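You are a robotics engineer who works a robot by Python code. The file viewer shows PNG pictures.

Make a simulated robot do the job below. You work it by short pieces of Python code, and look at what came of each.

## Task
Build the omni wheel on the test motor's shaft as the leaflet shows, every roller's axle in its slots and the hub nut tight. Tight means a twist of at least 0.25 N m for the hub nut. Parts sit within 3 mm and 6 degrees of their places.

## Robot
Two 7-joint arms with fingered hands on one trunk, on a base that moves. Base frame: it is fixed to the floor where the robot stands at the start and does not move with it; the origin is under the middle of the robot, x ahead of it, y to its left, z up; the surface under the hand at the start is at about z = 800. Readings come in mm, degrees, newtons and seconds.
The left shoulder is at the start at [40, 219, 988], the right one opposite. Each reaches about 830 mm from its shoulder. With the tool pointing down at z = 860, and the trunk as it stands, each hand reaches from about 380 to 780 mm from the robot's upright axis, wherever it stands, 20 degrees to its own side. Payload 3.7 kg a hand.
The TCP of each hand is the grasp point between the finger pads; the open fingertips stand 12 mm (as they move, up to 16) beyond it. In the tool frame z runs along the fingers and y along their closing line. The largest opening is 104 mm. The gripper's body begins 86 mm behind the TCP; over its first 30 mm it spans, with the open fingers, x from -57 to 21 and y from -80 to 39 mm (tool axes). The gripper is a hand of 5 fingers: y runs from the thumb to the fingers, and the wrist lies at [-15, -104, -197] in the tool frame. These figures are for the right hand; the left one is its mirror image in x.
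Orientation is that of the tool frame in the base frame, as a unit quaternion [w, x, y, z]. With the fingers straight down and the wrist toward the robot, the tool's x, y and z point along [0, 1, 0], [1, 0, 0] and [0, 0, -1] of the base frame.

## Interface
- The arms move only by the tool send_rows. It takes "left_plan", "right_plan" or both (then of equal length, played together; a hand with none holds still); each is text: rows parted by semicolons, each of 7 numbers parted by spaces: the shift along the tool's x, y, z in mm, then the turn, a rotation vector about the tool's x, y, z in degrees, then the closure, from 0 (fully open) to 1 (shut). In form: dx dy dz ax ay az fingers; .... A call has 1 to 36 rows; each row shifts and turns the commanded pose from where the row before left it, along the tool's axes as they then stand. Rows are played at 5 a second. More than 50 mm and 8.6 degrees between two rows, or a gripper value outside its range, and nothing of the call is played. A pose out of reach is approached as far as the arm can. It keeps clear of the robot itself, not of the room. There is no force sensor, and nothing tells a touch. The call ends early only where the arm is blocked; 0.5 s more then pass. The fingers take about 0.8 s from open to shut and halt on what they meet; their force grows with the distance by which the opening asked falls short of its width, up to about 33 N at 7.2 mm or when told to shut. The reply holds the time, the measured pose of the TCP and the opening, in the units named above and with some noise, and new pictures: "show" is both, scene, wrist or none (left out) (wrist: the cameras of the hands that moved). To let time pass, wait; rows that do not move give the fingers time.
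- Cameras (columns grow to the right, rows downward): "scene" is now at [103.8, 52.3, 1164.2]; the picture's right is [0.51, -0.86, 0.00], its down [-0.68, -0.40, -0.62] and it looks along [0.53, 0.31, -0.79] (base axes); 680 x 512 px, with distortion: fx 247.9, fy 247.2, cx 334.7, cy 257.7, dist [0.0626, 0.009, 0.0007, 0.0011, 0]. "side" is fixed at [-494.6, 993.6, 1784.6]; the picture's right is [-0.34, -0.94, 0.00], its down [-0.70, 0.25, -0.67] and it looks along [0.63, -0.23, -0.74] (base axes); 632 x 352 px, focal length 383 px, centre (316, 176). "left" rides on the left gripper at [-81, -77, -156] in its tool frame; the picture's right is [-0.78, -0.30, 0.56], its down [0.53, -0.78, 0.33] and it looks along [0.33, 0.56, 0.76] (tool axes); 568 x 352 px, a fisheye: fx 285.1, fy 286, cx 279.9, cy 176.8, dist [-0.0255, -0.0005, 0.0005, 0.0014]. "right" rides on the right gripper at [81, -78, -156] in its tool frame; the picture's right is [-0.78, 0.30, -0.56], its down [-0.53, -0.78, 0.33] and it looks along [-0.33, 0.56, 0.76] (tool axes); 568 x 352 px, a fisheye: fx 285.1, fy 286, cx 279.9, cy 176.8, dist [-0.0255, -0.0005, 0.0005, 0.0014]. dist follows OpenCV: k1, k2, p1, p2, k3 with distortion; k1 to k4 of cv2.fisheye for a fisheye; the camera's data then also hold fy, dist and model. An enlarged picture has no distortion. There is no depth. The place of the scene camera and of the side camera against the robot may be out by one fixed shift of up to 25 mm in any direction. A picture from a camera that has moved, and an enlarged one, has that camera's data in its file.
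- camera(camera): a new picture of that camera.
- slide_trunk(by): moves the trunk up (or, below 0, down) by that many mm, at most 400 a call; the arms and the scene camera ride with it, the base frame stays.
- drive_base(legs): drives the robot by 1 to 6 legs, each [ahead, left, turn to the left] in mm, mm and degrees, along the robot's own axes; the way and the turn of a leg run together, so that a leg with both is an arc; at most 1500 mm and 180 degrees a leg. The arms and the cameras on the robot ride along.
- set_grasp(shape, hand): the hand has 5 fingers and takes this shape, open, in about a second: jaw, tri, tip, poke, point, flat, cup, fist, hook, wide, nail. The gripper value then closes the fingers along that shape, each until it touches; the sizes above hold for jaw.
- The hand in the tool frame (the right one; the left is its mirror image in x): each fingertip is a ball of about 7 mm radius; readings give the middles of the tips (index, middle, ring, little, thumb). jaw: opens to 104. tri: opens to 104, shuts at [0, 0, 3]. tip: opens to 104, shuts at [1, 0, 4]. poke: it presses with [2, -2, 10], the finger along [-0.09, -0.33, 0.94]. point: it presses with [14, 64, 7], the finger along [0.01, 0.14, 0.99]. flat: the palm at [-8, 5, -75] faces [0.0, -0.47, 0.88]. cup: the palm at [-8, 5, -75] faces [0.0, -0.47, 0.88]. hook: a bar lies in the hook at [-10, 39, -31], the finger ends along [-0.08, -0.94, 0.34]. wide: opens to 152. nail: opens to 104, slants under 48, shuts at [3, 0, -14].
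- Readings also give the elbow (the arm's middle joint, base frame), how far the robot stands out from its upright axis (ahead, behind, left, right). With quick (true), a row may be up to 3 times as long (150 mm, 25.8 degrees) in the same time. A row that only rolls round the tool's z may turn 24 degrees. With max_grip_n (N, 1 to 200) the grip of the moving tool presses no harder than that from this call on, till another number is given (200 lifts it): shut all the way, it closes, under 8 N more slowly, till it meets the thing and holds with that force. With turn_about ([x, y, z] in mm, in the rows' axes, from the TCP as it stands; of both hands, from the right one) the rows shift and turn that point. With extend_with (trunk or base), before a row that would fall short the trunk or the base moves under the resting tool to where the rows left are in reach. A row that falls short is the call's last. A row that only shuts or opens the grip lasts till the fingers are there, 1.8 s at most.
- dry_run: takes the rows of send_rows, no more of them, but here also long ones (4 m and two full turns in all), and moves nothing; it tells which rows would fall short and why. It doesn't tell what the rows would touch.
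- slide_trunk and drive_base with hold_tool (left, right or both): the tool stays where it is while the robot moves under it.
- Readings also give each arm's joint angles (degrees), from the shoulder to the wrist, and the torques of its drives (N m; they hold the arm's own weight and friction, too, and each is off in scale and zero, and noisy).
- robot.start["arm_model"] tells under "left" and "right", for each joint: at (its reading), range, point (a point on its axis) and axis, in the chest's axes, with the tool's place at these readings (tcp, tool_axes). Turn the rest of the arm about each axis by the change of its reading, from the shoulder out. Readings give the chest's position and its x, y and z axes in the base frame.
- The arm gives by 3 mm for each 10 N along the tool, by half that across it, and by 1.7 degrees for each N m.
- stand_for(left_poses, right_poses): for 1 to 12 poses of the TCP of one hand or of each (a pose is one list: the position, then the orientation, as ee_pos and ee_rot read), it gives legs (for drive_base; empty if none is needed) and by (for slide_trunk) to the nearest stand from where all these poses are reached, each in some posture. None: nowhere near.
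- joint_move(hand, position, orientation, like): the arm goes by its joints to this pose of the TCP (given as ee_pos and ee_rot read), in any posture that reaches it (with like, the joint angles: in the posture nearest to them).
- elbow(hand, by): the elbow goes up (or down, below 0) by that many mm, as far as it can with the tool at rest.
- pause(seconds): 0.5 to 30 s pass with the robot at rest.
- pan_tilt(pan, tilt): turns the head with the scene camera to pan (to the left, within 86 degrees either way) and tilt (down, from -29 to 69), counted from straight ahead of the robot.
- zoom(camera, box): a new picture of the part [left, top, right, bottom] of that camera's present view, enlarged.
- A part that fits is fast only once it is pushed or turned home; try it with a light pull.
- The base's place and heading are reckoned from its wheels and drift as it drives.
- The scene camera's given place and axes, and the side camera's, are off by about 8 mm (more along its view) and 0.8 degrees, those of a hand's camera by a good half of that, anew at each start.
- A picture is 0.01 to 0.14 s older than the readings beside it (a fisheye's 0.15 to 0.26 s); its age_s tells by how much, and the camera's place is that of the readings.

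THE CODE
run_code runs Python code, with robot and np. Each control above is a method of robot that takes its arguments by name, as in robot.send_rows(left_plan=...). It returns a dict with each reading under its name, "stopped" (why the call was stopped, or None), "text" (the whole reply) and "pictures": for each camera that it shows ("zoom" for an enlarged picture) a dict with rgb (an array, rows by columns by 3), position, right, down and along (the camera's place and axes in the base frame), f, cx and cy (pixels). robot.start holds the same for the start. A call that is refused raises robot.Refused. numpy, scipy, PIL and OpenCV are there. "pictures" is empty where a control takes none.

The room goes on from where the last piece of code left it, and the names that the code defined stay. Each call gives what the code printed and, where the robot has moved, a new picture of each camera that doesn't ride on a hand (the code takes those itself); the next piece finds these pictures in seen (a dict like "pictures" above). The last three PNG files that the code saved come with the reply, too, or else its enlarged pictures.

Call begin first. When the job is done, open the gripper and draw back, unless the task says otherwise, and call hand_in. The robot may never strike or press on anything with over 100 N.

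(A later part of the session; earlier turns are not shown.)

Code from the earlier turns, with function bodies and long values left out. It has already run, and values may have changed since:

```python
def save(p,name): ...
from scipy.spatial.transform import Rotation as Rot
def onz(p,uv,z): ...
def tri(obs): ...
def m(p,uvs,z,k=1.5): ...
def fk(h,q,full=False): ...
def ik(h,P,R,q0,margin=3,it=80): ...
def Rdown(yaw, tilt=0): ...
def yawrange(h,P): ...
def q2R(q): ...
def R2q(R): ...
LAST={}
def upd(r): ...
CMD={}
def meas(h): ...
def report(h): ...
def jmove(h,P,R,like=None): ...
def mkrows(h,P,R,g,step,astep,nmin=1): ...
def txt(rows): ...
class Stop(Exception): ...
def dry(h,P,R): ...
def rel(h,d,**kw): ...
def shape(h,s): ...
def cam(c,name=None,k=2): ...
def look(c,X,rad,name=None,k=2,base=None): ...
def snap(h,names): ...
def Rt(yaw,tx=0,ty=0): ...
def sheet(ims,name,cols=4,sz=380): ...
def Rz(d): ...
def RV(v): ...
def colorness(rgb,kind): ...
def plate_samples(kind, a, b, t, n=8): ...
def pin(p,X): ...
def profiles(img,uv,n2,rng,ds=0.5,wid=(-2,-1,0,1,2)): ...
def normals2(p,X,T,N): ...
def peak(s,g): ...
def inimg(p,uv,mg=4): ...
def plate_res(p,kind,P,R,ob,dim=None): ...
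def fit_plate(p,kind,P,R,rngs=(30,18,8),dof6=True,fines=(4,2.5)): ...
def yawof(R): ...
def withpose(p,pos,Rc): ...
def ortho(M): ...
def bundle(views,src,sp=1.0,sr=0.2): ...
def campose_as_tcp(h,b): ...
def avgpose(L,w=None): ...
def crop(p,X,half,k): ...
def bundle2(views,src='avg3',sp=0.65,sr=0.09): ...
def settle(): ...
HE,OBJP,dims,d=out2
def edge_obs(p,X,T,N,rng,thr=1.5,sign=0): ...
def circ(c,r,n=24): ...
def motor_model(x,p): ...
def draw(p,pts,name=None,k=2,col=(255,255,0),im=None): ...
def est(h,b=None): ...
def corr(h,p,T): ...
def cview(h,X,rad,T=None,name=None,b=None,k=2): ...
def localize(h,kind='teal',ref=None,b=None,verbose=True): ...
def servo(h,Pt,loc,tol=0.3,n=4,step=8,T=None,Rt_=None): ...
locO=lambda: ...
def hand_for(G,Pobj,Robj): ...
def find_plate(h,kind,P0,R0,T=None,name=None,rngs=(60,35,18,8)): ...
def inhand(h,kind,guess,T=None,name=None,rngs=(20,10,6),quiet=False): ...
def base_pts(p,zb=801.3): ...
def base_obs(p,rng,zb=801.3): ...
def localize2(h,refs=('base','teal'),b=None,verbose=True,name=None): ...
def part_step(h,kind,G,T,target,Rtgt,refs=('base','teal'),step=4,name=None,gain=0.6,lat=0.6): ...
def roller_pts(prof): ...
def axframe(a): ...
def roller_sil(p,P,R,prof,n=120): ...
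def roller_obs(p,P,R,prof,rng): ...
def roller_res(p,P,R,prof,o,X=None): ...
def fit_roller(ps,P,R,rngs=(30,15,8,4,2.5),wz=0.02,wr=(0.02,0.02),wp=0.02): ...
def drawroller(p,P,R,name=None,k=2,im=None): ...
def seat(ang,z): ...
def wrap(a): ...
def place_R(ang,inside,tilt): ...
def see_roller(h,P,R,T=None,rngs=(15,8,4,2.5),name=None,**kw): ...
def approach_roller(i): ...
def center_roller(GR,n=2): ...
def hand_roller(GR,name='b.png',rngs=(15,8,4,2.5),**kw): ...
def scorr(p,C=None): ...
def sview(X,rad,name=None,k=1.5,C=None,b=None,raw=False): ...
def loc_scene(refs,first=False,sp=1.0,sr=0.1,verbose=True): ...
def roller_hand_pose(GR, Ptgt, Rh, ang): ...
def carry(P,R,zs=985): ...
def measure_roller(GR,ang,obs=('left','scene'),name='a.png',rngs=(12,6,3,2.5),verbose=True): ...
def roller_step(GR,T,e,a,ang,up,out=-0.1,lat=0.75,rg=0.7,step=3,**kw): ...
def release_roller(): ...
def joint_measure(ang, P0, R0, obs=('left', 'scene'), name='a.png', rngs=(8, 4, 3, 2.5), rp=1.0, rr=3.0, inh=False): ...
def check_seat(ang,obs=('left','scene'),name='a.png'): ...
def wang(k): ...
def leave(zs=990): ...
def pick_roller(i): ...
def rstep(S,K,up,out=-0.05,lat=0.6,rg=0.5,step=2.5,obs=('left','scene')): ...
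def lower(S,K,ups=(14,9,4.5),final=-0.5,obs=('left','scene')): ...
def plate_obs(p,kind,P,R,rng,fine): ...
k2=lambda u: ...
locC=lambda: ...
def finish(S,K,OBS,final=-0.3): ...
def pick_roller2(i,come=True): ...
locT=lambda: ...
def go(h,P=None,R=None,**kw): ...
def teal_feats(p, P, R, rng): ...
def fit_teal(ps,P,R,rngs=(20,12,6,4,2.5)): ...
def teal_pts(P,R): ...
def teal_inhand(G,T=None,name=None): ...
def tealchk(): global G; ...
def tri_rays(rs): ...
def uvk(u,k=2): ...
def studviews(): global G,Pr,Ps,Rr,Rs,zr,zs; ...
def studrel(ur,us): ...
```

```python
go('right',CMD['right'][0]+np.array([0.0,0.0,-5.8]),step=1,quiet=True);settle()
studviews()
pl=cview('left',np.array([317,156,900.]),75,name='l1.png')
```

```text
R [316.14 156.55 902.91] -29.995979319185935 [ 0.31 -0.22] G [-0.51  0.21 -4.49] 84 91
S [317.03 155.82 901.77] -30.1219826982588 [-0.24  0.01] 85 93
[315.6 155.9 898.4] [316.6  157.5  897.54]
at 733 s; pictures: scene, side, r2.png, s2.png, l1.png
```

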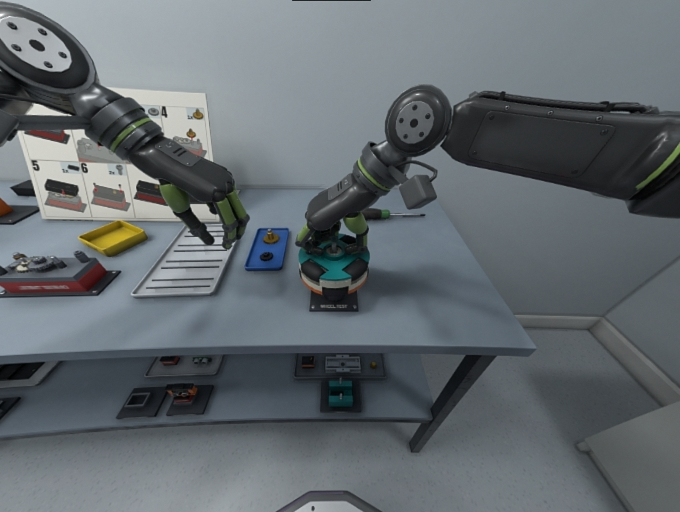

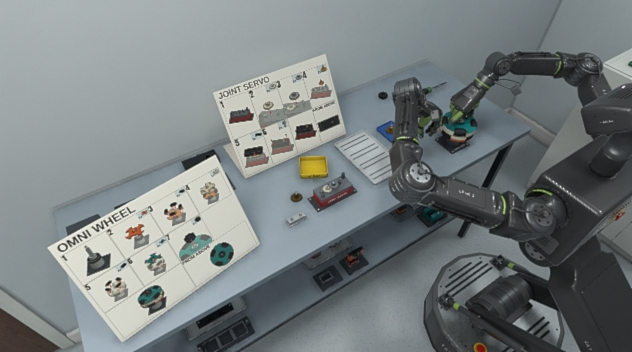

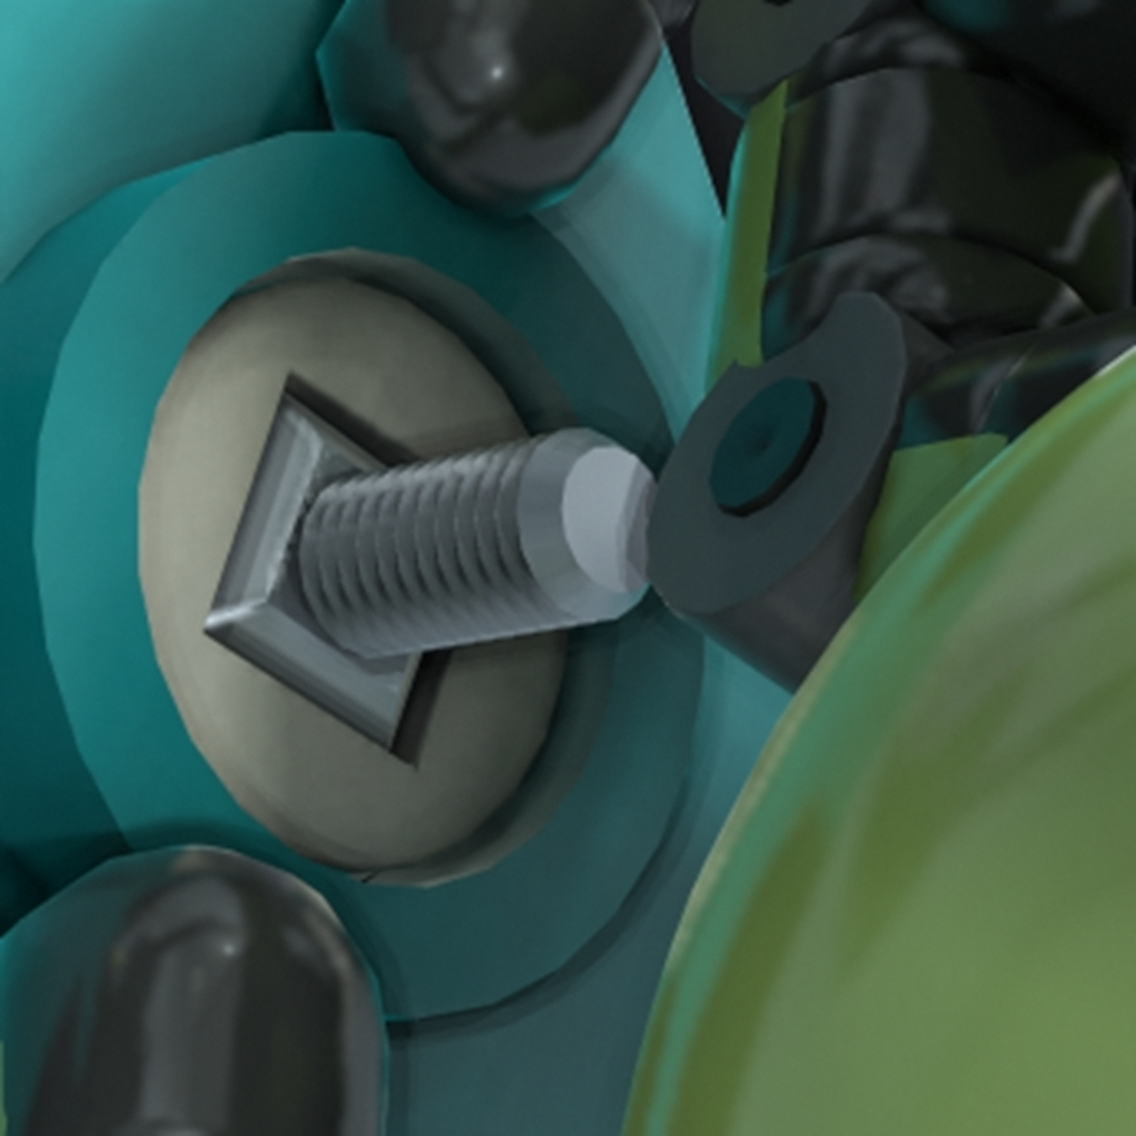

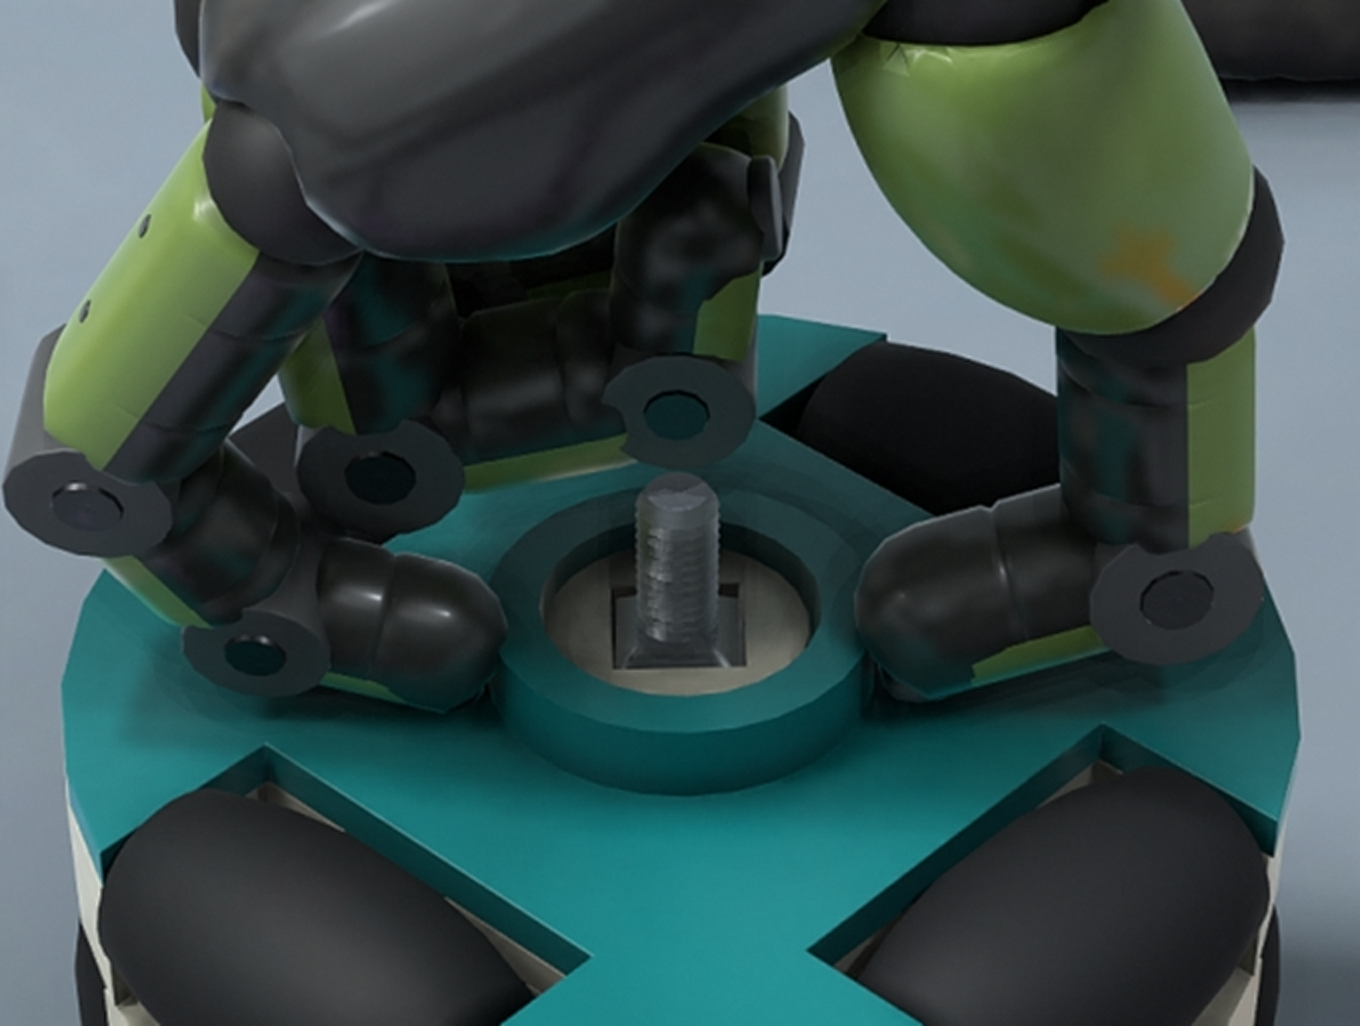

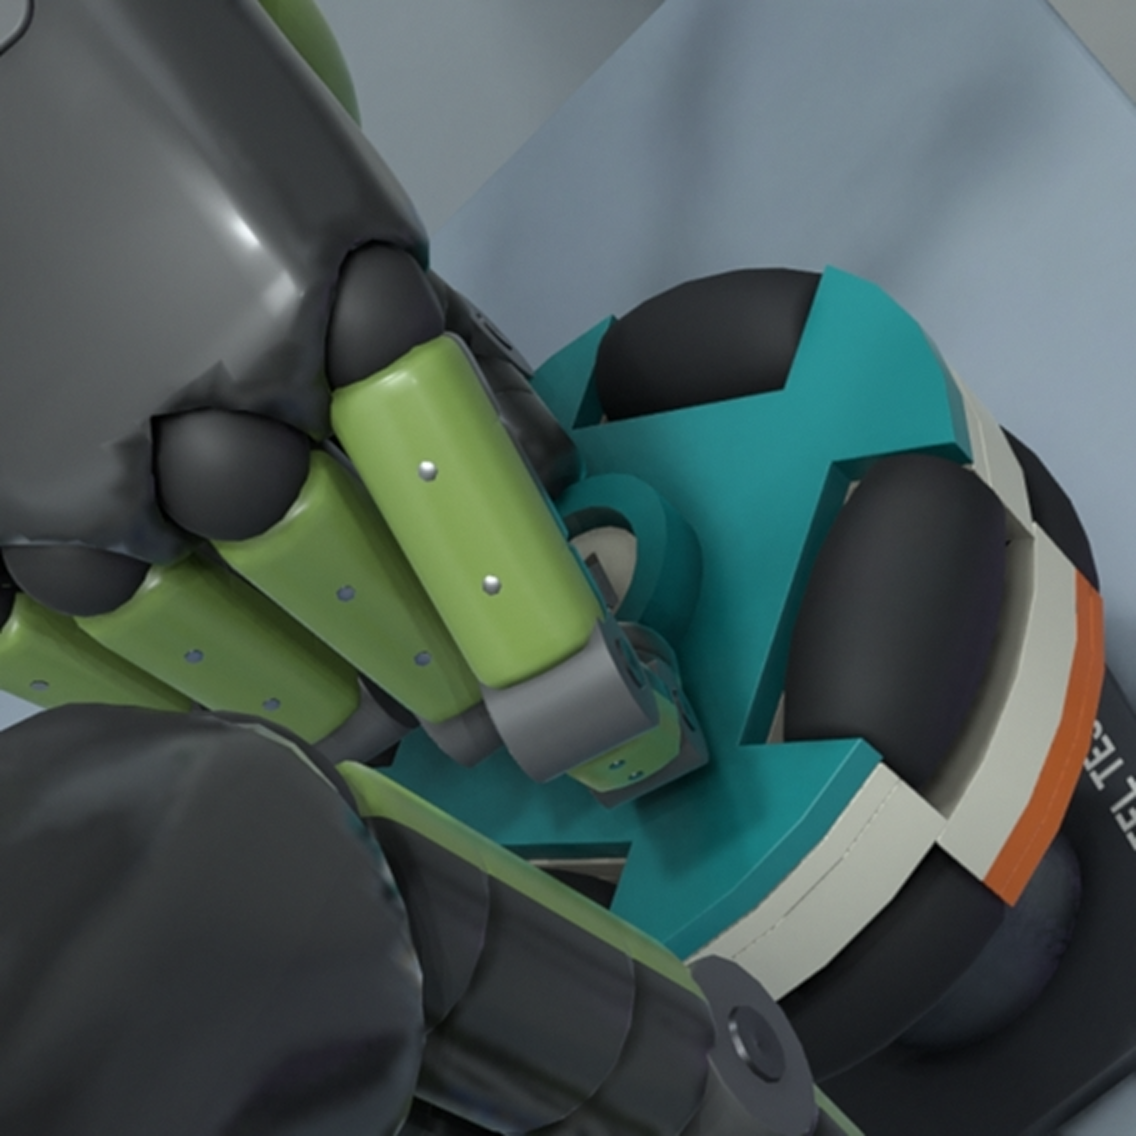

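```python
go('right',CMD['right'][0]+np.array([0,0,0.8]),g=0.57,step=1,hold=3,quiet=True)
print(LAST['right_width'])
go('right',CMD['right'][0]+np.array([0,0,12]),step=3,quiet=True)
go('right',CMD['right'][0]+np.array([0,0,60]),step=15,quiet=True);settle()
ps=sview(np.array([317,156,890.]),70,'s1.png')
pr=cview('right',np.array([317,156,890.]),72,name='r1.png')
pl=cview('left',np.array([317,156,890.]),72,name='l1.png')
for p in (ps,pr,pl):
    P,R,n,nt=fit_teal([p],np.array([317,156.2,901.]),Rz(-30.1),rngs=(12,6,4,2.5));print(P,yawof(R),np.degrees(R[:2,2]),n,nt)
```

```text
43.6
[317.47 155.79 901.53] -30.167225118671087 [-0.23 -0.04] 135 140
[316.75 155.96 902.53] -30.19316631894809 [-0.1   0.04] 127 127
[317.01 155.55 901.94] -30.022856745114638 [-0.07 -0.08] 123 125
at 738 s; pictures: scene, side, s1.png, r1.png, l1.png
```

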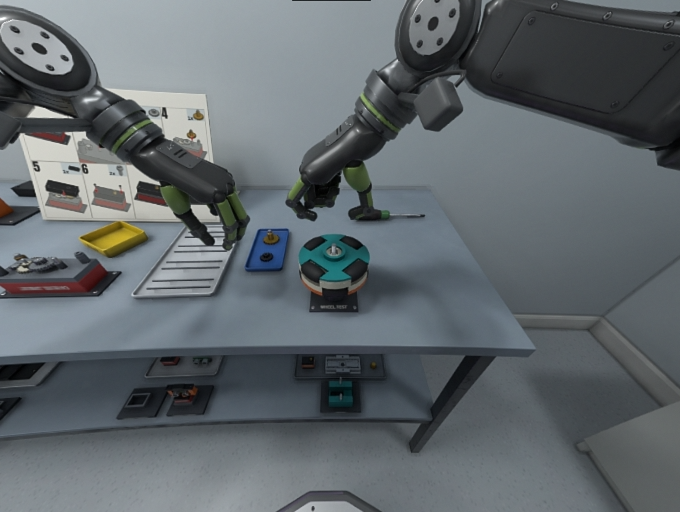

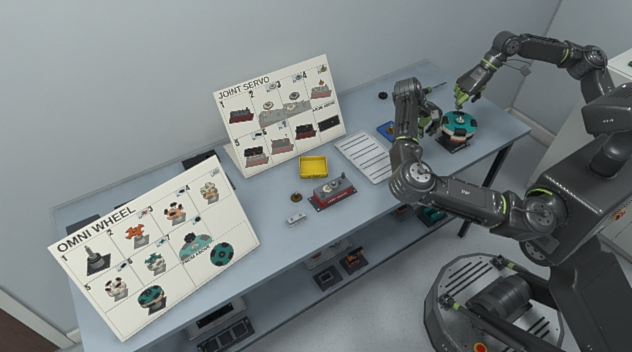

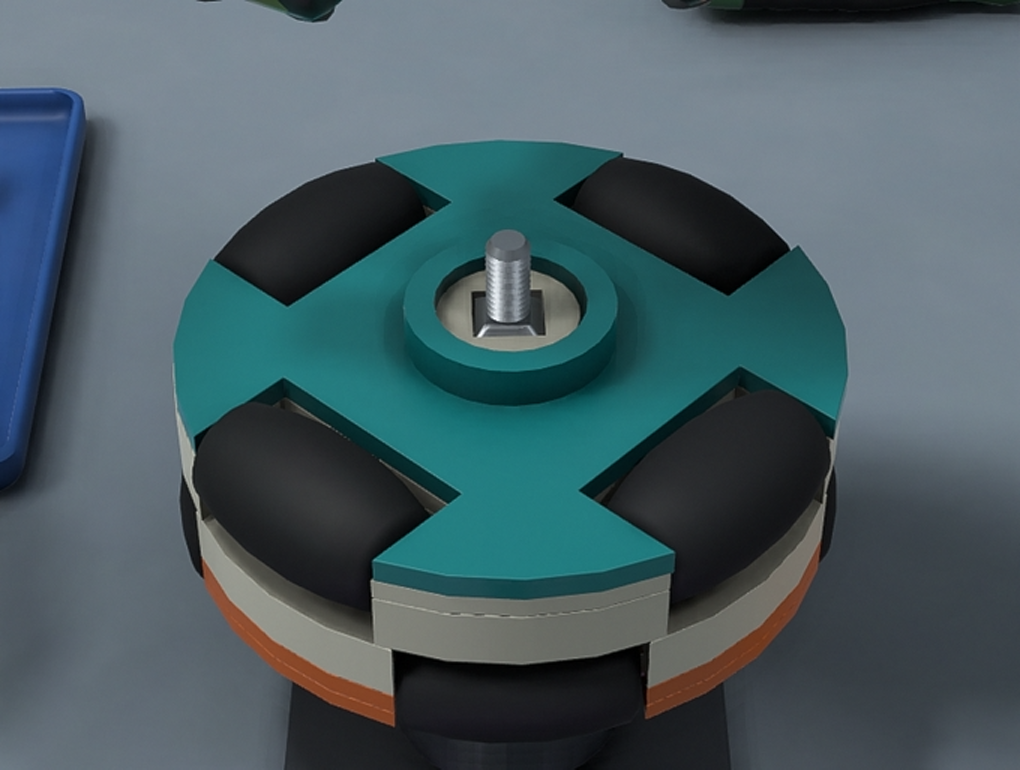

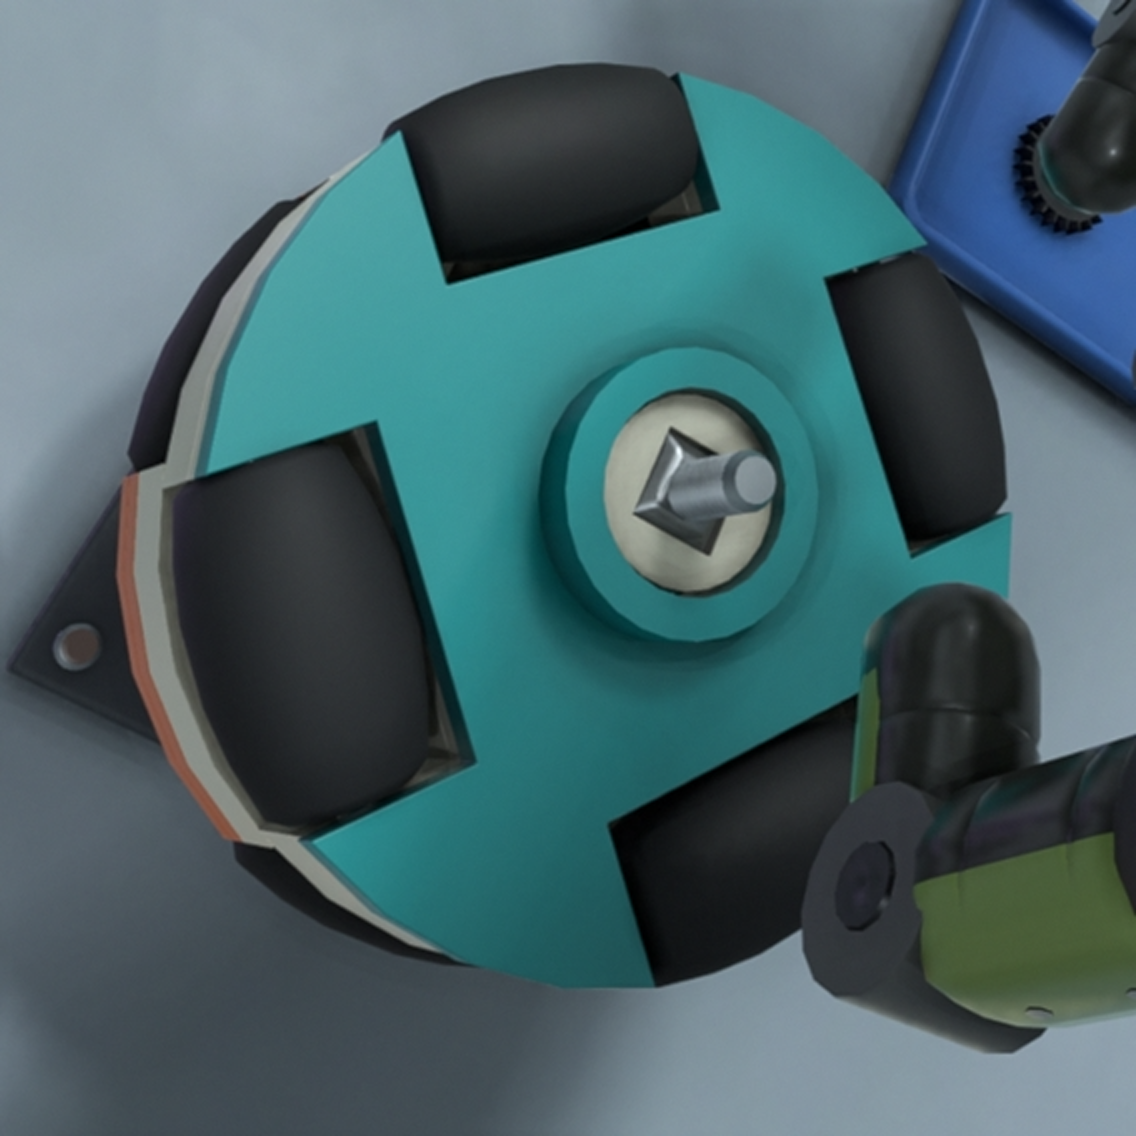

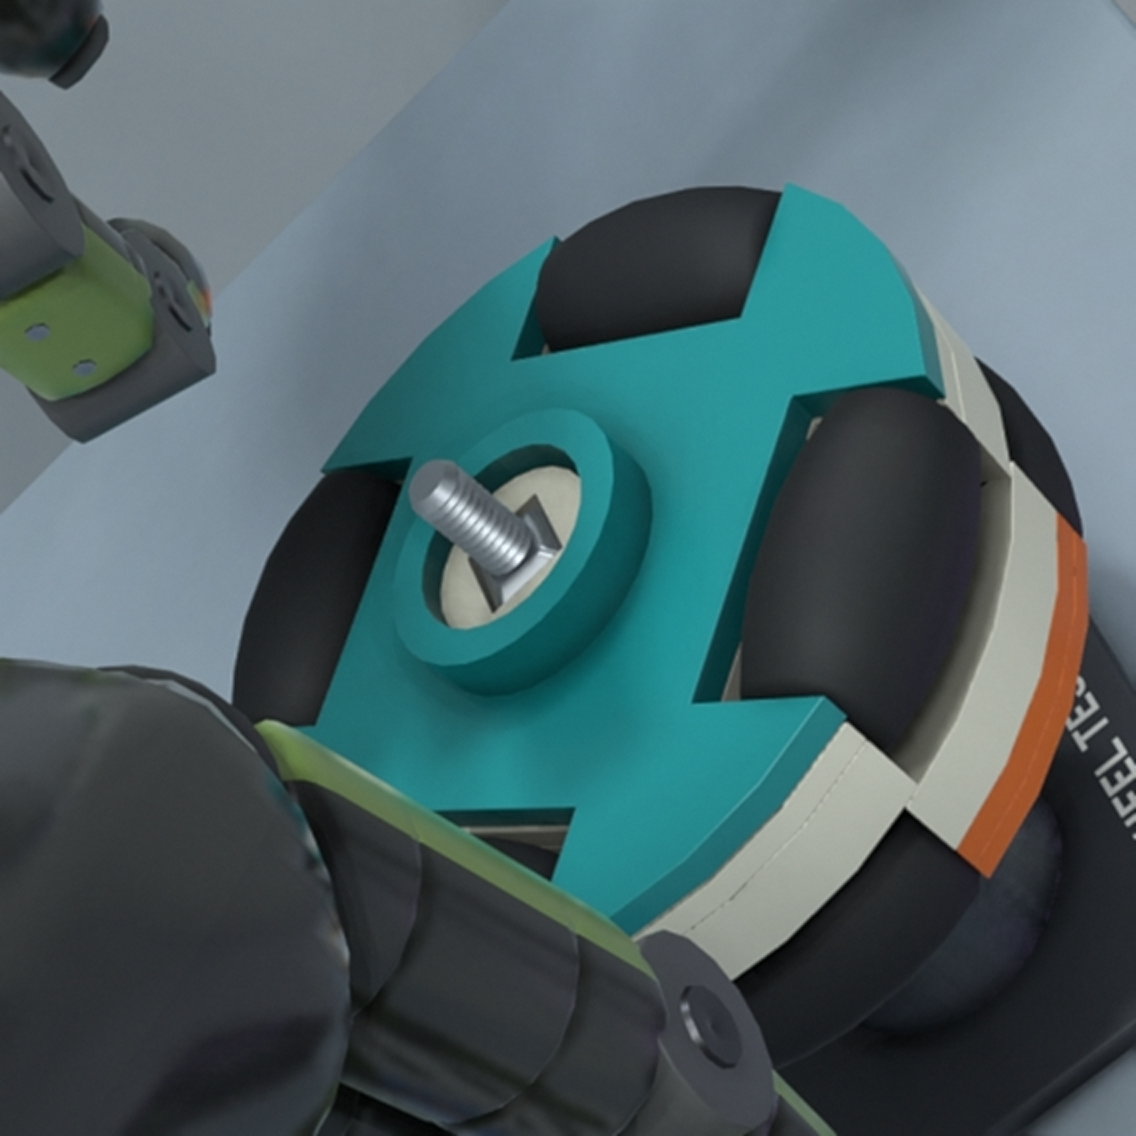

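```python
OBJP['teal']=(np.array([317.2,155.9,901.4]),Rz(-30.15))
go('right',np.array([330,60,990.]),Rdown(50),step=25,quiet=True);settle()
ps=sview(np.array([645,268,807.]),40,'s1.png')
z=robot.zoom(camera='side',box=[95,200,265,330]);save(z['pictures']['zoom'],'leaf.png')
z=robot.zoom(camera='side',box=[350,70,420,115]);save(z['pictures']['zoom'],'nutside.png')
```

```text
at 741 s; pictures: scene, side, s1.png, leaf.png, nutside.png
```

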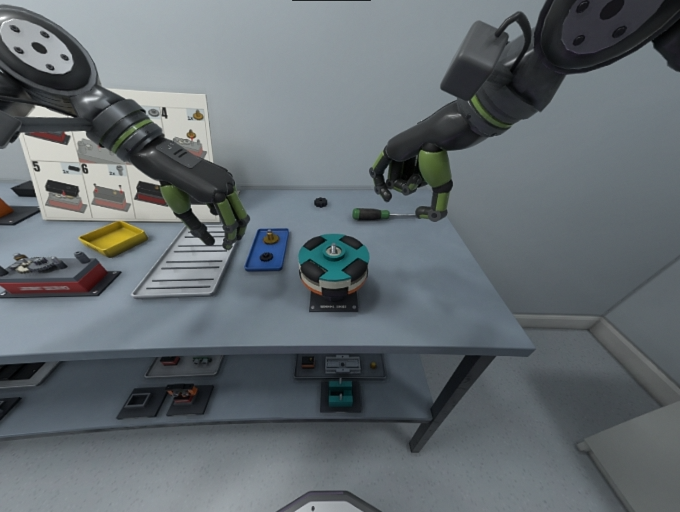

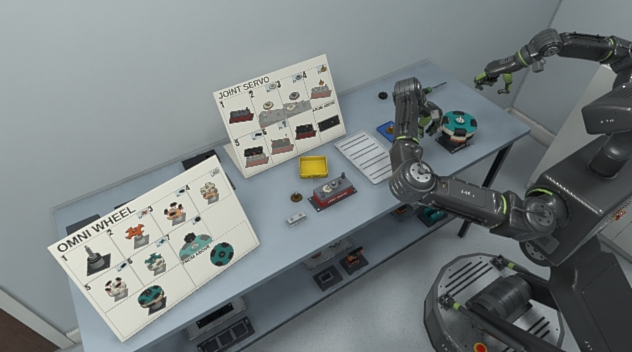

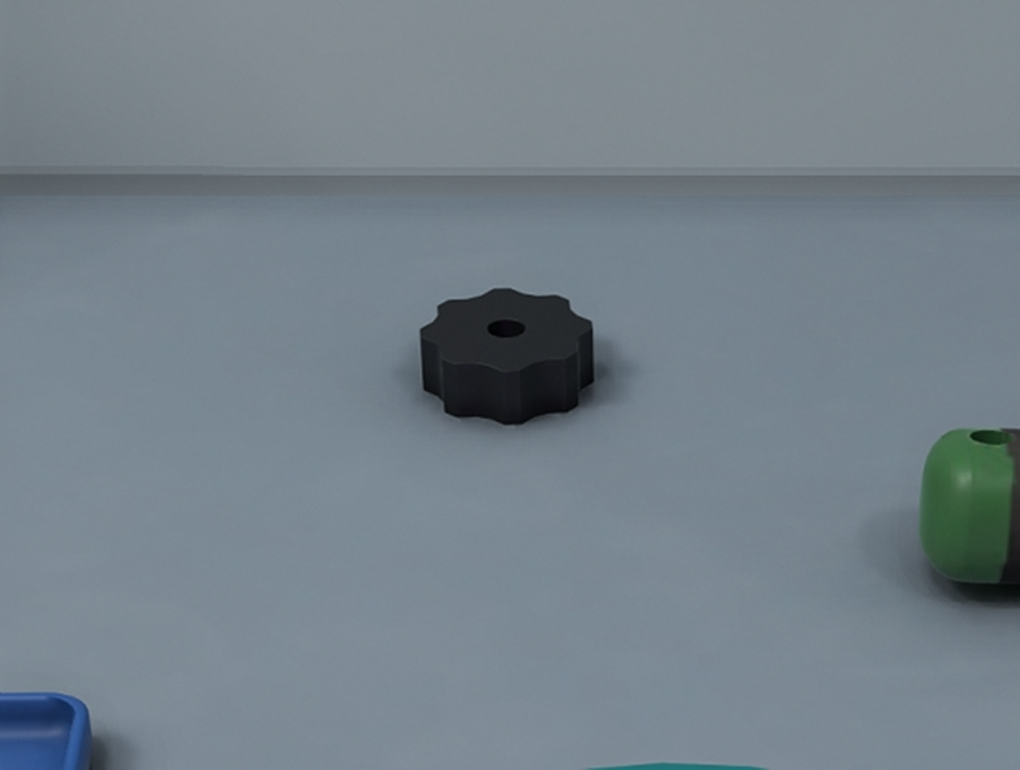

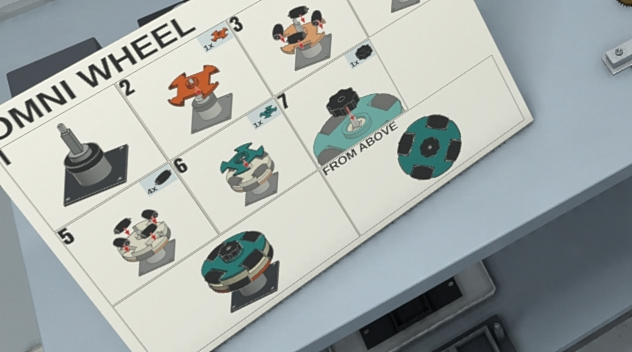

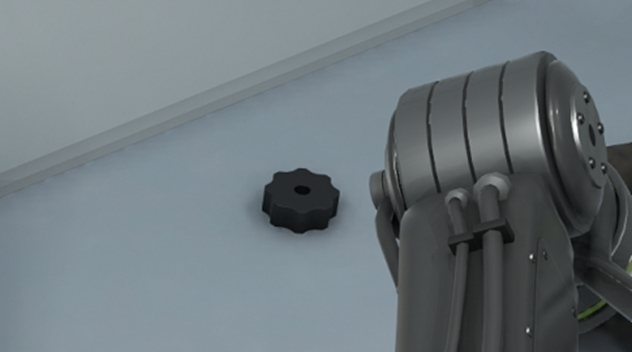

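```python
print(m(ps,[(506,328),(420,332),(593,324),(503,289),(511,371)],814.3), m(ps,[(512,424),(423,388),(594,380)],800.3))
print(LAST['text'][-1500:])
N0=m(ps,[(506,328)],814.3)[0]
for h in ('left','right'):
    for yaw in (-10,13,35):
        for tilt in (0,):
            t=dry(h,[N0[0],N0[1],815],Rdown(yaw,tilt));print(h,yaw,tilt,t[:600]);print()
```

```text
[[657.07 272.04 814.3 ]
 [650.84 290.82 814.3 ]
 [663.38 252.97 814.3 ]
 [675.42 277.65 814.3 ]
 [637.72 265.74 814.3 ]] [[638.61 266.21 800.3 ]
 [650.2  290.65 800.3 ]
 [662.67 252.79 800.3 ]]
time_s: 741.0
left_ee_pos: [269.3, 329.2, 939.1]
left_ee_rot: [0.001, 0.996, 0.085, 0.001]
left_width: 14.1
left_shape: tri
left_fingertips: [[-8.9, 15.3, 4.6], [8.7, 15.4, 3.3], [24.3, -6.5, -55.1], [36.2, -7.8, -62.0], [0.5, -15.9, 2.7]]
left_joint angles: [114.8, 48.8, -98.3, 90.3, 135.2, -76.7, -52.0]
left_joint torques: [12.73, -2.1, 5.69, -2.02, 0.52, 0.45, 0.06]
left_elbow: [4.3, 559.3, 1081.6]
right_ee_pos: [328.7, 59.2, 989.6]
right_ee_rot: [0.001, 0.34, 0.94, -0.001]
right_width: 43.3
right_shape: nail
right_fingertips: [[2.0, 29.6, -12.7], [-8.6, -4.2, -47.0], [-24.5, -6.5, -55.6], [-37.2, -8.7, -62.2], [0.4, -30.0, -13.6]]
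right_joint angles: [129.2, 46.2, -100.5, 108.1, 105.0, -65.4, 26.7]
right_joint torques: [12.17, -1.51, 5.03, -2.83, -0.46, 0.67, 0.04]
right_elbow: [178.1, -305.0, 1134.2]
trunk travel left (down, up): [-225.0, 246.0]
robot x, y, heading: [-136.2, 68.6, 12.8]
stands out: [525.0, 428.0, 515.0, 503.0]
chest position: [-134.1, 71.6, 986.8]
chest axes: [[0.9753, 0.2207, -0.0014], [-0.2207, 0.9753, -0.0002], [0.0013, 0.0005, 1.0]]
head pan, tilt: [0.1, 42.1]
Traceback (most recent call last):
  File "code101", line 7, in <module>
    t=dry(h,[N0[0],N0[1],815],Rdown(yaw,tilt));print(h,yaw,tilt,t[:600]);print()
             ~~^^^
IndexError: invalid index to scalar variable.
at 741 s; pictures: none, as the robot has not moved
```

```python
N0=np.array([657.,272.,814.3])
for h in ('left','right'):
    for yaw in (-10,13,35):
        t=dry(h,[N0[0],N0[1],815],Rdown(yaw,0));print(h,yaw,t[:700]);print()
def q_(R): 
    q=Rot.from_matrix(R).as_quat();return [q[3],q[0],q[1],q[2]]
for h,yaw in (('right',30),('left',0)):
    print(robot.stand_for(**{h+'_poses':[[657,272,813]+q_(Rdown(yaw)),[657,272,880]+q_(Rdown(yaw))]})['text'])
```

```text
left -10 left hand would fall short: row 8, 9, 10 (row 8: the arm is stretched; short by 38.0 mm and 6.0 degrees; no clear posture reaches the last pose from here; it does with the base 200.0 mm ahead and 0.0 to the left; with extend_with the robot looks for a place from which the rows are in reach)
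left fingertips at the last pose, as now bent (base frame): [[670.0, 260.0, 810.0], [673.0, 278.0, 810.0], [654.0, 297.0, 869.0], [655.0, 308.0, 876.0], [641.0, 274.0, 811.0]]

left 13 left hand would fall short: row 10, 11, 12 (row 10: the arm is stretched; short by 29.0 mm and 6.0 degrees; no clear posture reaches the last pose from here; it does with the base 200.0 mm ahead and 0.0 to the left; with extend_with the robot looks for a place from which the rows are in reach)
left fingertips at the last pose, as now bent (base frame): [[673.0, 266.0, 810.0], [669.0, 284.0, 810.0], [644.0, 294.0, 869.0], [641.0, 305.0, 876.0], [641.0, 268.0, 811.0]]

left 35 left hand would fall short: row 12, 13, 14, 15 (row 12: the arm is stretched; short by 9.0 mm and 3.0 degrees; no clear posture reaches the last pose from here; it does with the base 200.0 mm ahead and 0.0 to the left; with extend_with the robot looks for a place from which the rows are in reach)
left fingertips at the last pose, as now bent (base frame): [[674.0, 273.0, 810.0], [664.0, 287.0, 810.0], [637.0, 288.0, 869.0], [629.0, 296.0, 876.0], [643.0, 262.0, 811.0]]

right -10 right hand would fall short: row 8, 9, 10 (row 8: the arm is stretched; short by 28.0 mm and 4.0 degrees; no clear posture reaches the last pose from here; it does with the base 200.0 mm ahead and 0.0 to the left; with extend_with the robot looks for a place from which the rows are in reach)
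right fingertips at the last pose, as now bent (base frame): [[685.0, 268.0, 828.0], [650.0, 264.0, 861.0], [645.0, 248.0, 871.0], [641.0, 237.0, 877.0], [626.0, 278.0, 828.0]]

right 13 right hand would fall short: row 8, 9, 10 (row 8: the arm is stretched; short by 23.0 mm and 2.0 degrees; no clear posture reaches the last pose from here; it does with the base 200.0 mm ahead and 0.0 to the left; with extend_with the robot looks for a place from which the rows are in reach)
right fingertips at the last pose, as now bent (base frame): [[685.0, 280.0, 828.0], [654.0, 262.0, 862.0], [654.0, 246.0, 871.0], [656.0, 234.0, 877.0], [626.0, 266.0, 828.0]]

right 35 right hand would fall short: row 8, 9, 10 (row 8: the arm is stretched; short by 29.0 mm and 1.0 degrees; no clear posture reaches the last pose from here; it does with the base 200.0 mm ahead and 0.0 to the left; with extend_with the robot looks for a place from which the rows are in reach)
right fingertips at the last pose, as now bent (base frame): [[680.0, 290.0, 828.0], [658.0, 262.0, 862.0], [664.0, 247.0, 871.0], [670.0, 237.0, 877.0], [631.0, 255.0, 828.0]]

legs: [[225.0, 75.0, 0.0]]
by: 0.0
legs: [[225.0, 0.0, 0.0]]
by: 0.0
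at 741 s; pictures: scene, side
```

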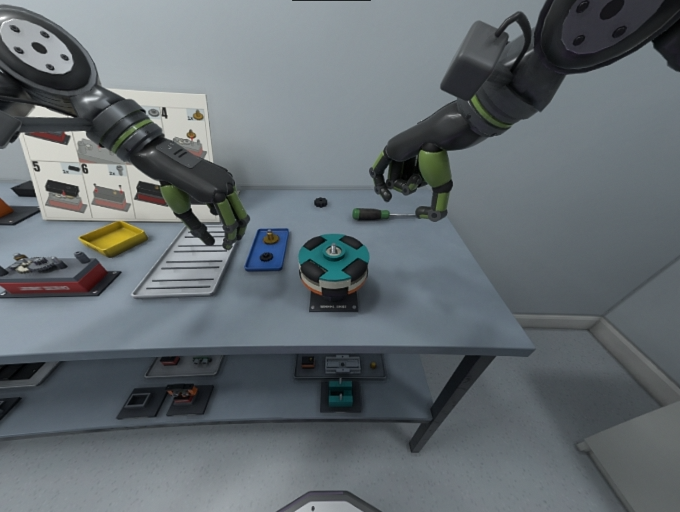

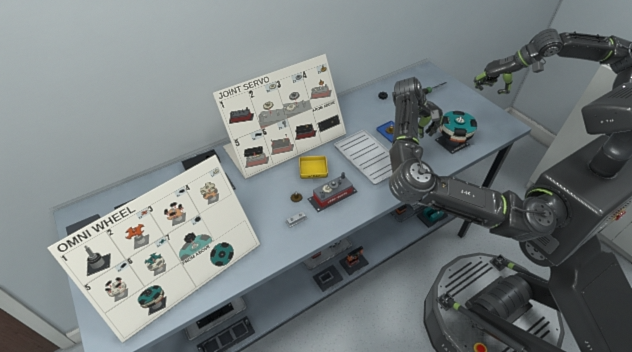

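```python
b=scorr(cam('scene'))
rp=np.array([-136.2,68.6,0]);Rr_=Rz(12.8)
for name,uv,z in (('table edge',[(100,358),(334,350),(525,349)],800.3),('back',[(334,190)],800.3),('shelf',[(100,425),(334,414)],250),('leaflet',[(212,220),(45,220)],800.3),('driver',[(353,214),(425,216)],810)):
    X=np.atleast_2d(onz(b,np.array(uv,float),z));print(name,X.round(0).tolist(),((X-rp)@Rr_).round(0).tolist())
print(robot.start['arm_model']['right'])
z=robot.zoom(camera='side',box=[380,130,632,352]);save(z['pictures']['zoom'],'sidez.png')
```

```text
table edge [[122.0, 470.0, 800.0], [202.0, 130.0, 800.0], [274.0, -160.0, 800.0]] [[340.0, 335.0, 800.0], [343.0, -16.0, 800.0], [350.0, -314.0, 800.0]]
back [[762.0, 254.0, 800.0]] [[917.0, -18.0, 800.0]]
shelf [[126.0, 843.0, 250.0], [286.0, 148.0, 250.0]] [[427.0, 697.0, 250.0], [429.0, -16.0, 250.0]]
leaflet [[504.0, 539.0, 800.0], [406.0, 922.0, 800.0]] [[728.0, 317.0, 800.0], [718.0, 712.0, 800.0]]
driver [[607.0, 165.0, 810.0], [639.0, -30.0, 810.0]] [[746.0, -71.0, 810.0], [734.0, -268.0, 810.0]]
{'at': [136.82, 2.01, -66.79, 72.68, 92.97, -115.19, 73.38], 'range': [[-66.0, 170.0], [-23.0, 147.0], [-147.0, 147.0], [2.0, 144.0], [-164.0, 164.0], [-115.0, 115.0], [-172.0, 172.0]], 'point': [[39.9, -152.9, 0.2], [39.9, -221.5, 0.1], [105.0, -225.0, 69.4], [251.5, -214.8, 237.1], [261.5, -139.9, 296.0], [251.5, 32.4, 395.4], [284.6, 32.6, 351.4]], 'axis': [[0.0, -1.0, -0.0024], [0.7293, 0.0016, -0.6842], [0.6838, -0.0368, 0.7288], [-0.6797, -0.3953, 0.6178], [-0.0498, 0.8653, 0.4988], [0.7661, -0.2873, 0.575], [0.6011, 0.0035, -0.7992]], 'slides': [False, False, False, False, False, False, False], 'tcp': [355.8, 48.2, 198.1], 'tool_axes': [[-0.001, 1.0, 0.0036], [1.0, 0.001, -0.0009], [-0.0009, 0.0036, -1.0]]}
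at 741 s; pictures: sidez.png
```

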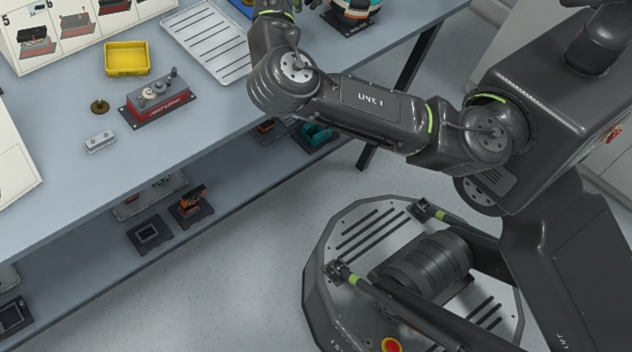

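```python
sd=cam('side')
def rf(X): return ((np.atleast_2d(X)-rp)@Rr_).round(0).tolist()
for z in (0,200,250,900): print(z,'cab',rf(onz(b,np.array([(578,445),(680,403),(628,512)],float),z)),'base',rf(onz(b,np.array([(334,491),(279,511),(378,511)],float),z)))
print('side cab',rf(onz(sd,np.array([(553,124)],float),0)), 'base', rf(onz(sd,np.array([(424,285),(440,255),(480,247),(545,310)],float),220)))
z=robot.zoom(camera='side',box=[500,20,632,200]);save(z['pictures']['zoom'],'sidez.png')
z=robot.zoom(camera='scene',box=[400,300,680,512]);save(z['pictures']['zoom'],'scz.png')
# reach check with own IK for a turned stand
def reach(h,P,R,turn,fwd,q0):
    C=np.array(LAST['chest position']);A=Rz(12.8+turn);C=C+Rz(12.8)@np.array([fwd,0,0])
    q,e=ik(h,A.T@(np.array(P)-C),A.T@R,q0);return q.round(0),round(e,1)
q0=LAST['right_joint angles']
for turn,fwd in ((25,30),(30,30),(35,30),(40,0),(40,30)):
    for yaw in (20,32,45):
        print(turn,fwd,yaw,reach('right',[657,272,813],Rdown(yaw),turn,fwd,q0),reach('right',[657,272,900],Rdown(yaw),turn,fwd,q0)[1])
```

```text
0 cab [[438.0, -913.0, 0.0], [604.0, -1398.0, 0.0], [285.0, -927.0, 0.0]] base [[290.0, -16.0, 0.0], [250.0, 161.0, 0.0], [248.0, -157.0, 0.0]]
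200 cab [[387.0, -760.0, 200.0], [524.0, -1162.0, 200.0], [260.0, -771.0, 200.0]] base [[264.0, -16.0, 200.0], [231.0, 131.0, 200.0], [229.0, -133.0, 200.0]]
250 cab [[374.0, -722.0, 250.0], [504.0, -1103.0, 250.0], [253.0, -732.0, 250.0]] base [[258.0, -16.0, 250.0], [226.0, 124.0, 250.0], [224.0, -127.0, 250.0]]
900 cab [[207.0, -224.0, 900.0], [246.0, -336.0, 900.0], [172.0, -227.0, 900.0]] base [[173.0, -15.0, 900.0], [164.0, 27.0, 900.0], [163.0, -47.0, 900.0]]
side cab [[707.0, -1571.0, 0.0]] base [[242.0, 172.0, 220.0], [312.0, 6.0, 220.0], [241.0, -183.0, 220.0], [-114.0, -175.0, 220.0]]
25 30 20 (array([ 101.,   26., -115.,   43.,   88.,  -53.,   40.]), np.float64(0.0)) 0.2
25 30 32 (array([ 100.,   29., -111.,   42.,   95.,  -50.,   22.]), np.float64(0.2)) 0.2
25 30 45 (array([  97.,   29., -106.,   37.,  104.,  -51.,   -1.]), np.float64(0.0)) 0.1
30 30 20 (array([ 104.,   36., -117.,   53.,   85.,  -54.,   46.]), np.float64(0.1)) 0.0
30 30 32 (array([ 103.,   39., -114.,   52.,   91.,  -50.,   28.]), np.float64(0.1)) 0.0
30 30 45 (array([ 100.,   39., -110.,   48.,  101.,  -49.,    6.]), np.float64(0.1)) 0.0
35 30 20 (array([ 107.,   45., -120.,   61.,   81.,  -54.,   50.]), np.float64(0.0)) 0.0
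35 30 32 (array([ 106.,   48., -117.,   60.,   88.,  -50.,   32.]), np.float64(0.0)) 0.0
35 30 45 (array([ 104.,   49., -113.,   56.,   98.,  -48.,   10.]), np.float64(0.1)) 0.0
40 0 20 (array([ 107.,   50., -120.,   56.,   83.,  -54.,   44.]), np.float64(0.2)) 0.2
40 0 32 (array([ 106.,   52., -117.,   54.,   91.,  -50.,   26.]), np.float64(0.2)) 0.2
40 0 45 (array([ 103.,   53., -113.,   49.,  102.,  -49.,    3.]), np.float64(0.0)) 0.0
40 30 20 (array([ 111.,   54., -122.,   68.,   78.,  -56.,   52.]), np.float64(0.0)) 0.0
40 30 32 (array([ 110.,   57., -119.,   66.,   84.,  -51.,   35.]), np.float64(0.0)) 0.0
40 30 45 (array([ 108.,   58., -116.,   63.,   95.,  -48.,   13.]), np.float64(0.0)) 0.0
at 741 s; pictures: sidez.png, scz.png
```

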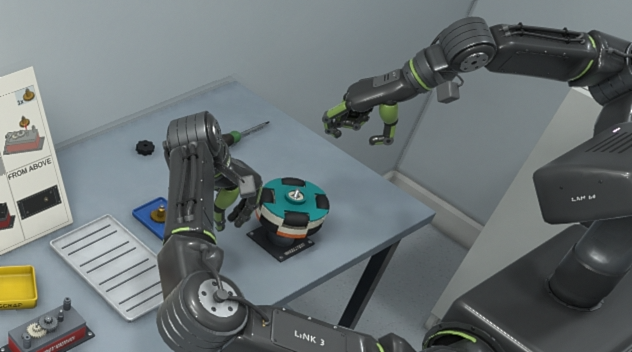

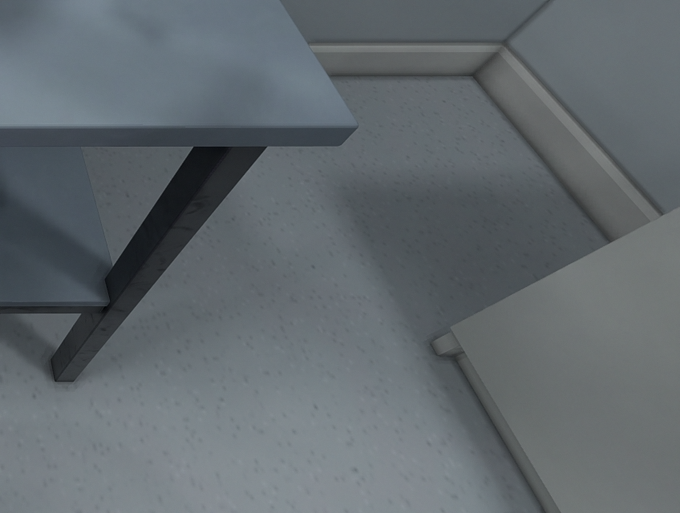

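```python
go('left',np.array([250,330,1010.]),step=25,quiet=True)
go('right',np.array([330,60,1010.]),Rdown(20),step=25,quiet=True)
shape('right','tri')
def basepose():
    x,y,h=LAST['robot x, y, heading'];return np.array([x,y,0.]),Rz(h)
def drive(legs):
    p0,r0=basepose();r=upd(robot.drive_base(legs=legs));settle();p1,r1=basepose()
    for h in CMD: CMD[h]=(p1+r1@r0.T@(CMD[h][0]-p0),r1@r0.T@CMD[h][1]);print(h,meas(h)[0]-CMD[h][0])
    print(r['stopped'],LAST['robot x, y, heading']);return r
drive([[0,0,40]])
upd(robot.pan_tilt(pan=-40,tilt=40));print(LAST['text'][-900:])
```

```text
right [-2.85  1.19 -0.4 ]
left [-2.34  0.69 -0.6 ]
None [-132.4, 67.0, 52.9]
6.2, -7.8, -62.0], [0.5, -15.9, 2.7]]
left_joint angles: [120.3, 47.7, -93.3, 87.1, 138.0, -84.8, -47.0]
left_joint torques: [12.53, -2.39, 5.15, -2.7, 0.59, 0.51, -0.01]
left_elbow: [-345.9, 524.2, 1101.2]
right_ee_pos: [227.0, 361.9, 1009.6]
right_ee_rot: [0.003, 0.254, 0.967, -0.001]
right_width: 98.4
right_shape: tri
right_fingertips: [[9.1, 58.9, 3.0], [-9.0, 58.9, 3.7], [-24.5, -6.5, -55.6], [-37.2, -8.7, -62.2], [-0.5, -59.3, 1.9]]
right_joint angles: [138.3, 38.7, -105.9, 109.3, 97.2, -75.0, 62.1]
right_joint torques: [11.84, -1.68, 4.36, -3.54, -0.78, 0.35, 0.05]
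right_elbow: [316.8, 0.7, 1178.4]
trunk travel left (down, up): [-225.0, 247.0]
robot x, y, heading: [-132.3, 67.0, 52.9]
stands out: [528.0, 428.0, 508.0, 471.0]
chest position: [-134.5, 71.4, 987.4]
chest axes: [[0.6021, 0.7984, -0.0012], [-0.7984, 0.6021, -0.0003], [0.0005, 0.0012, 1.0]]
head pan, tilt: [-39.9, 39.9]
at 749 s; pictures: scene, side
```

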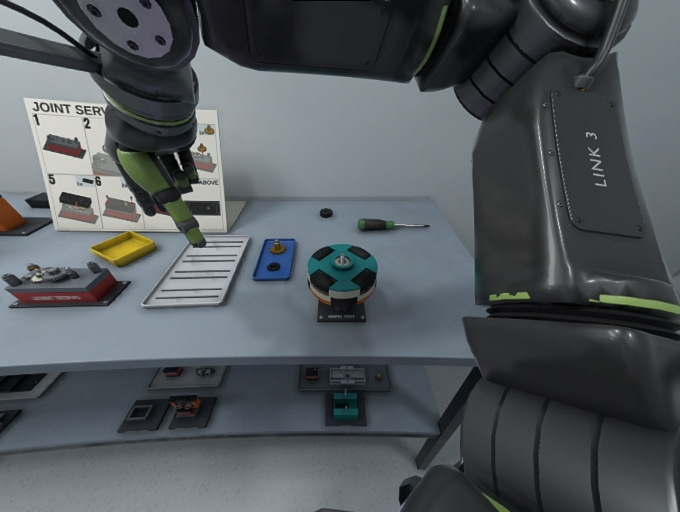

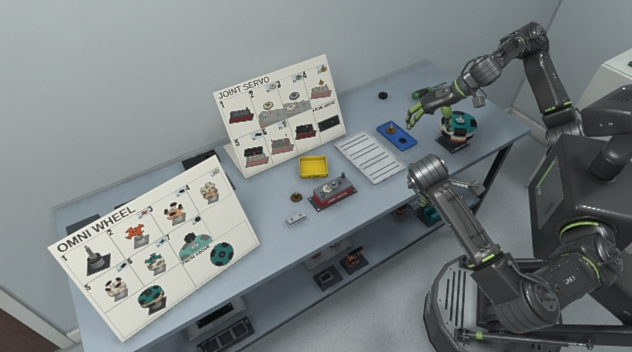

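```python
def resync(h,n=4):
    Ts=[]
    for i in range(n): upd(robot.pause(seconds=0.5));Ts.append(meas(h))
    T=avgpose(Ts,[1]*n);print(h,'resync',T[0]-CMD[h][0],np.degrees(Rot.from_matrix(T[1]@CMD[h][1].T).as_rotvec()));CMD[h]=T
resync('right');resync('left',2)
print(dry('right',[645,268,890],Rdown(28))[:400])
go('right',np.array([450,300,990.]),Rdown(30),g=0.4,step=30,quiet=True)
go('right',np.array([645,268,890.]),Rdown(28),step=25);settle()
pn1=cview('right',np.array([657,272,810.]),40,name='r1.png')
print(LAST['right_joint angles'],LAST['right_elbow'],LAST['right_fingertips'])
```

```text
right resync [-2.75  1.19 -0.4 ] [-0.2  -0.3   0.47]
left resync [-2.24  0.69 -0.6 ] [-0.01 -0.26 -0.2 ]
every row is in reach
right fingertips at the last pose, as now bent (base frame): [[693.0, 303.0, 888.0], [702.0, 287.0, 887.0], [651.0, 242.0, 947.0], [656.0, 231.0, 953.0], [593.0, 240.0, 889.0]]
right pos [645.7 266.5 892.1] dP [ 0.7 -1.5  2.1] dR [-0.06 -0.1   0.25] w 63.1 q [ 116.   53. -117.   57.   88.  -60.   30.] chest z 987.0
[115.6, 52.6, -117.3, 56.9, 88.4, -59.9, 30.3] [370.3, -23.8, 1071.0] [[8.2, 38.2, 4.3], [-8.9, 38.6, 3.9], [-24.5, -6.5, -55.6], [-36.0, -9.0, -62.1], [0.3, -39.6, 2.7]]
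at 757 s; pictures: scene, side, r1.png
```

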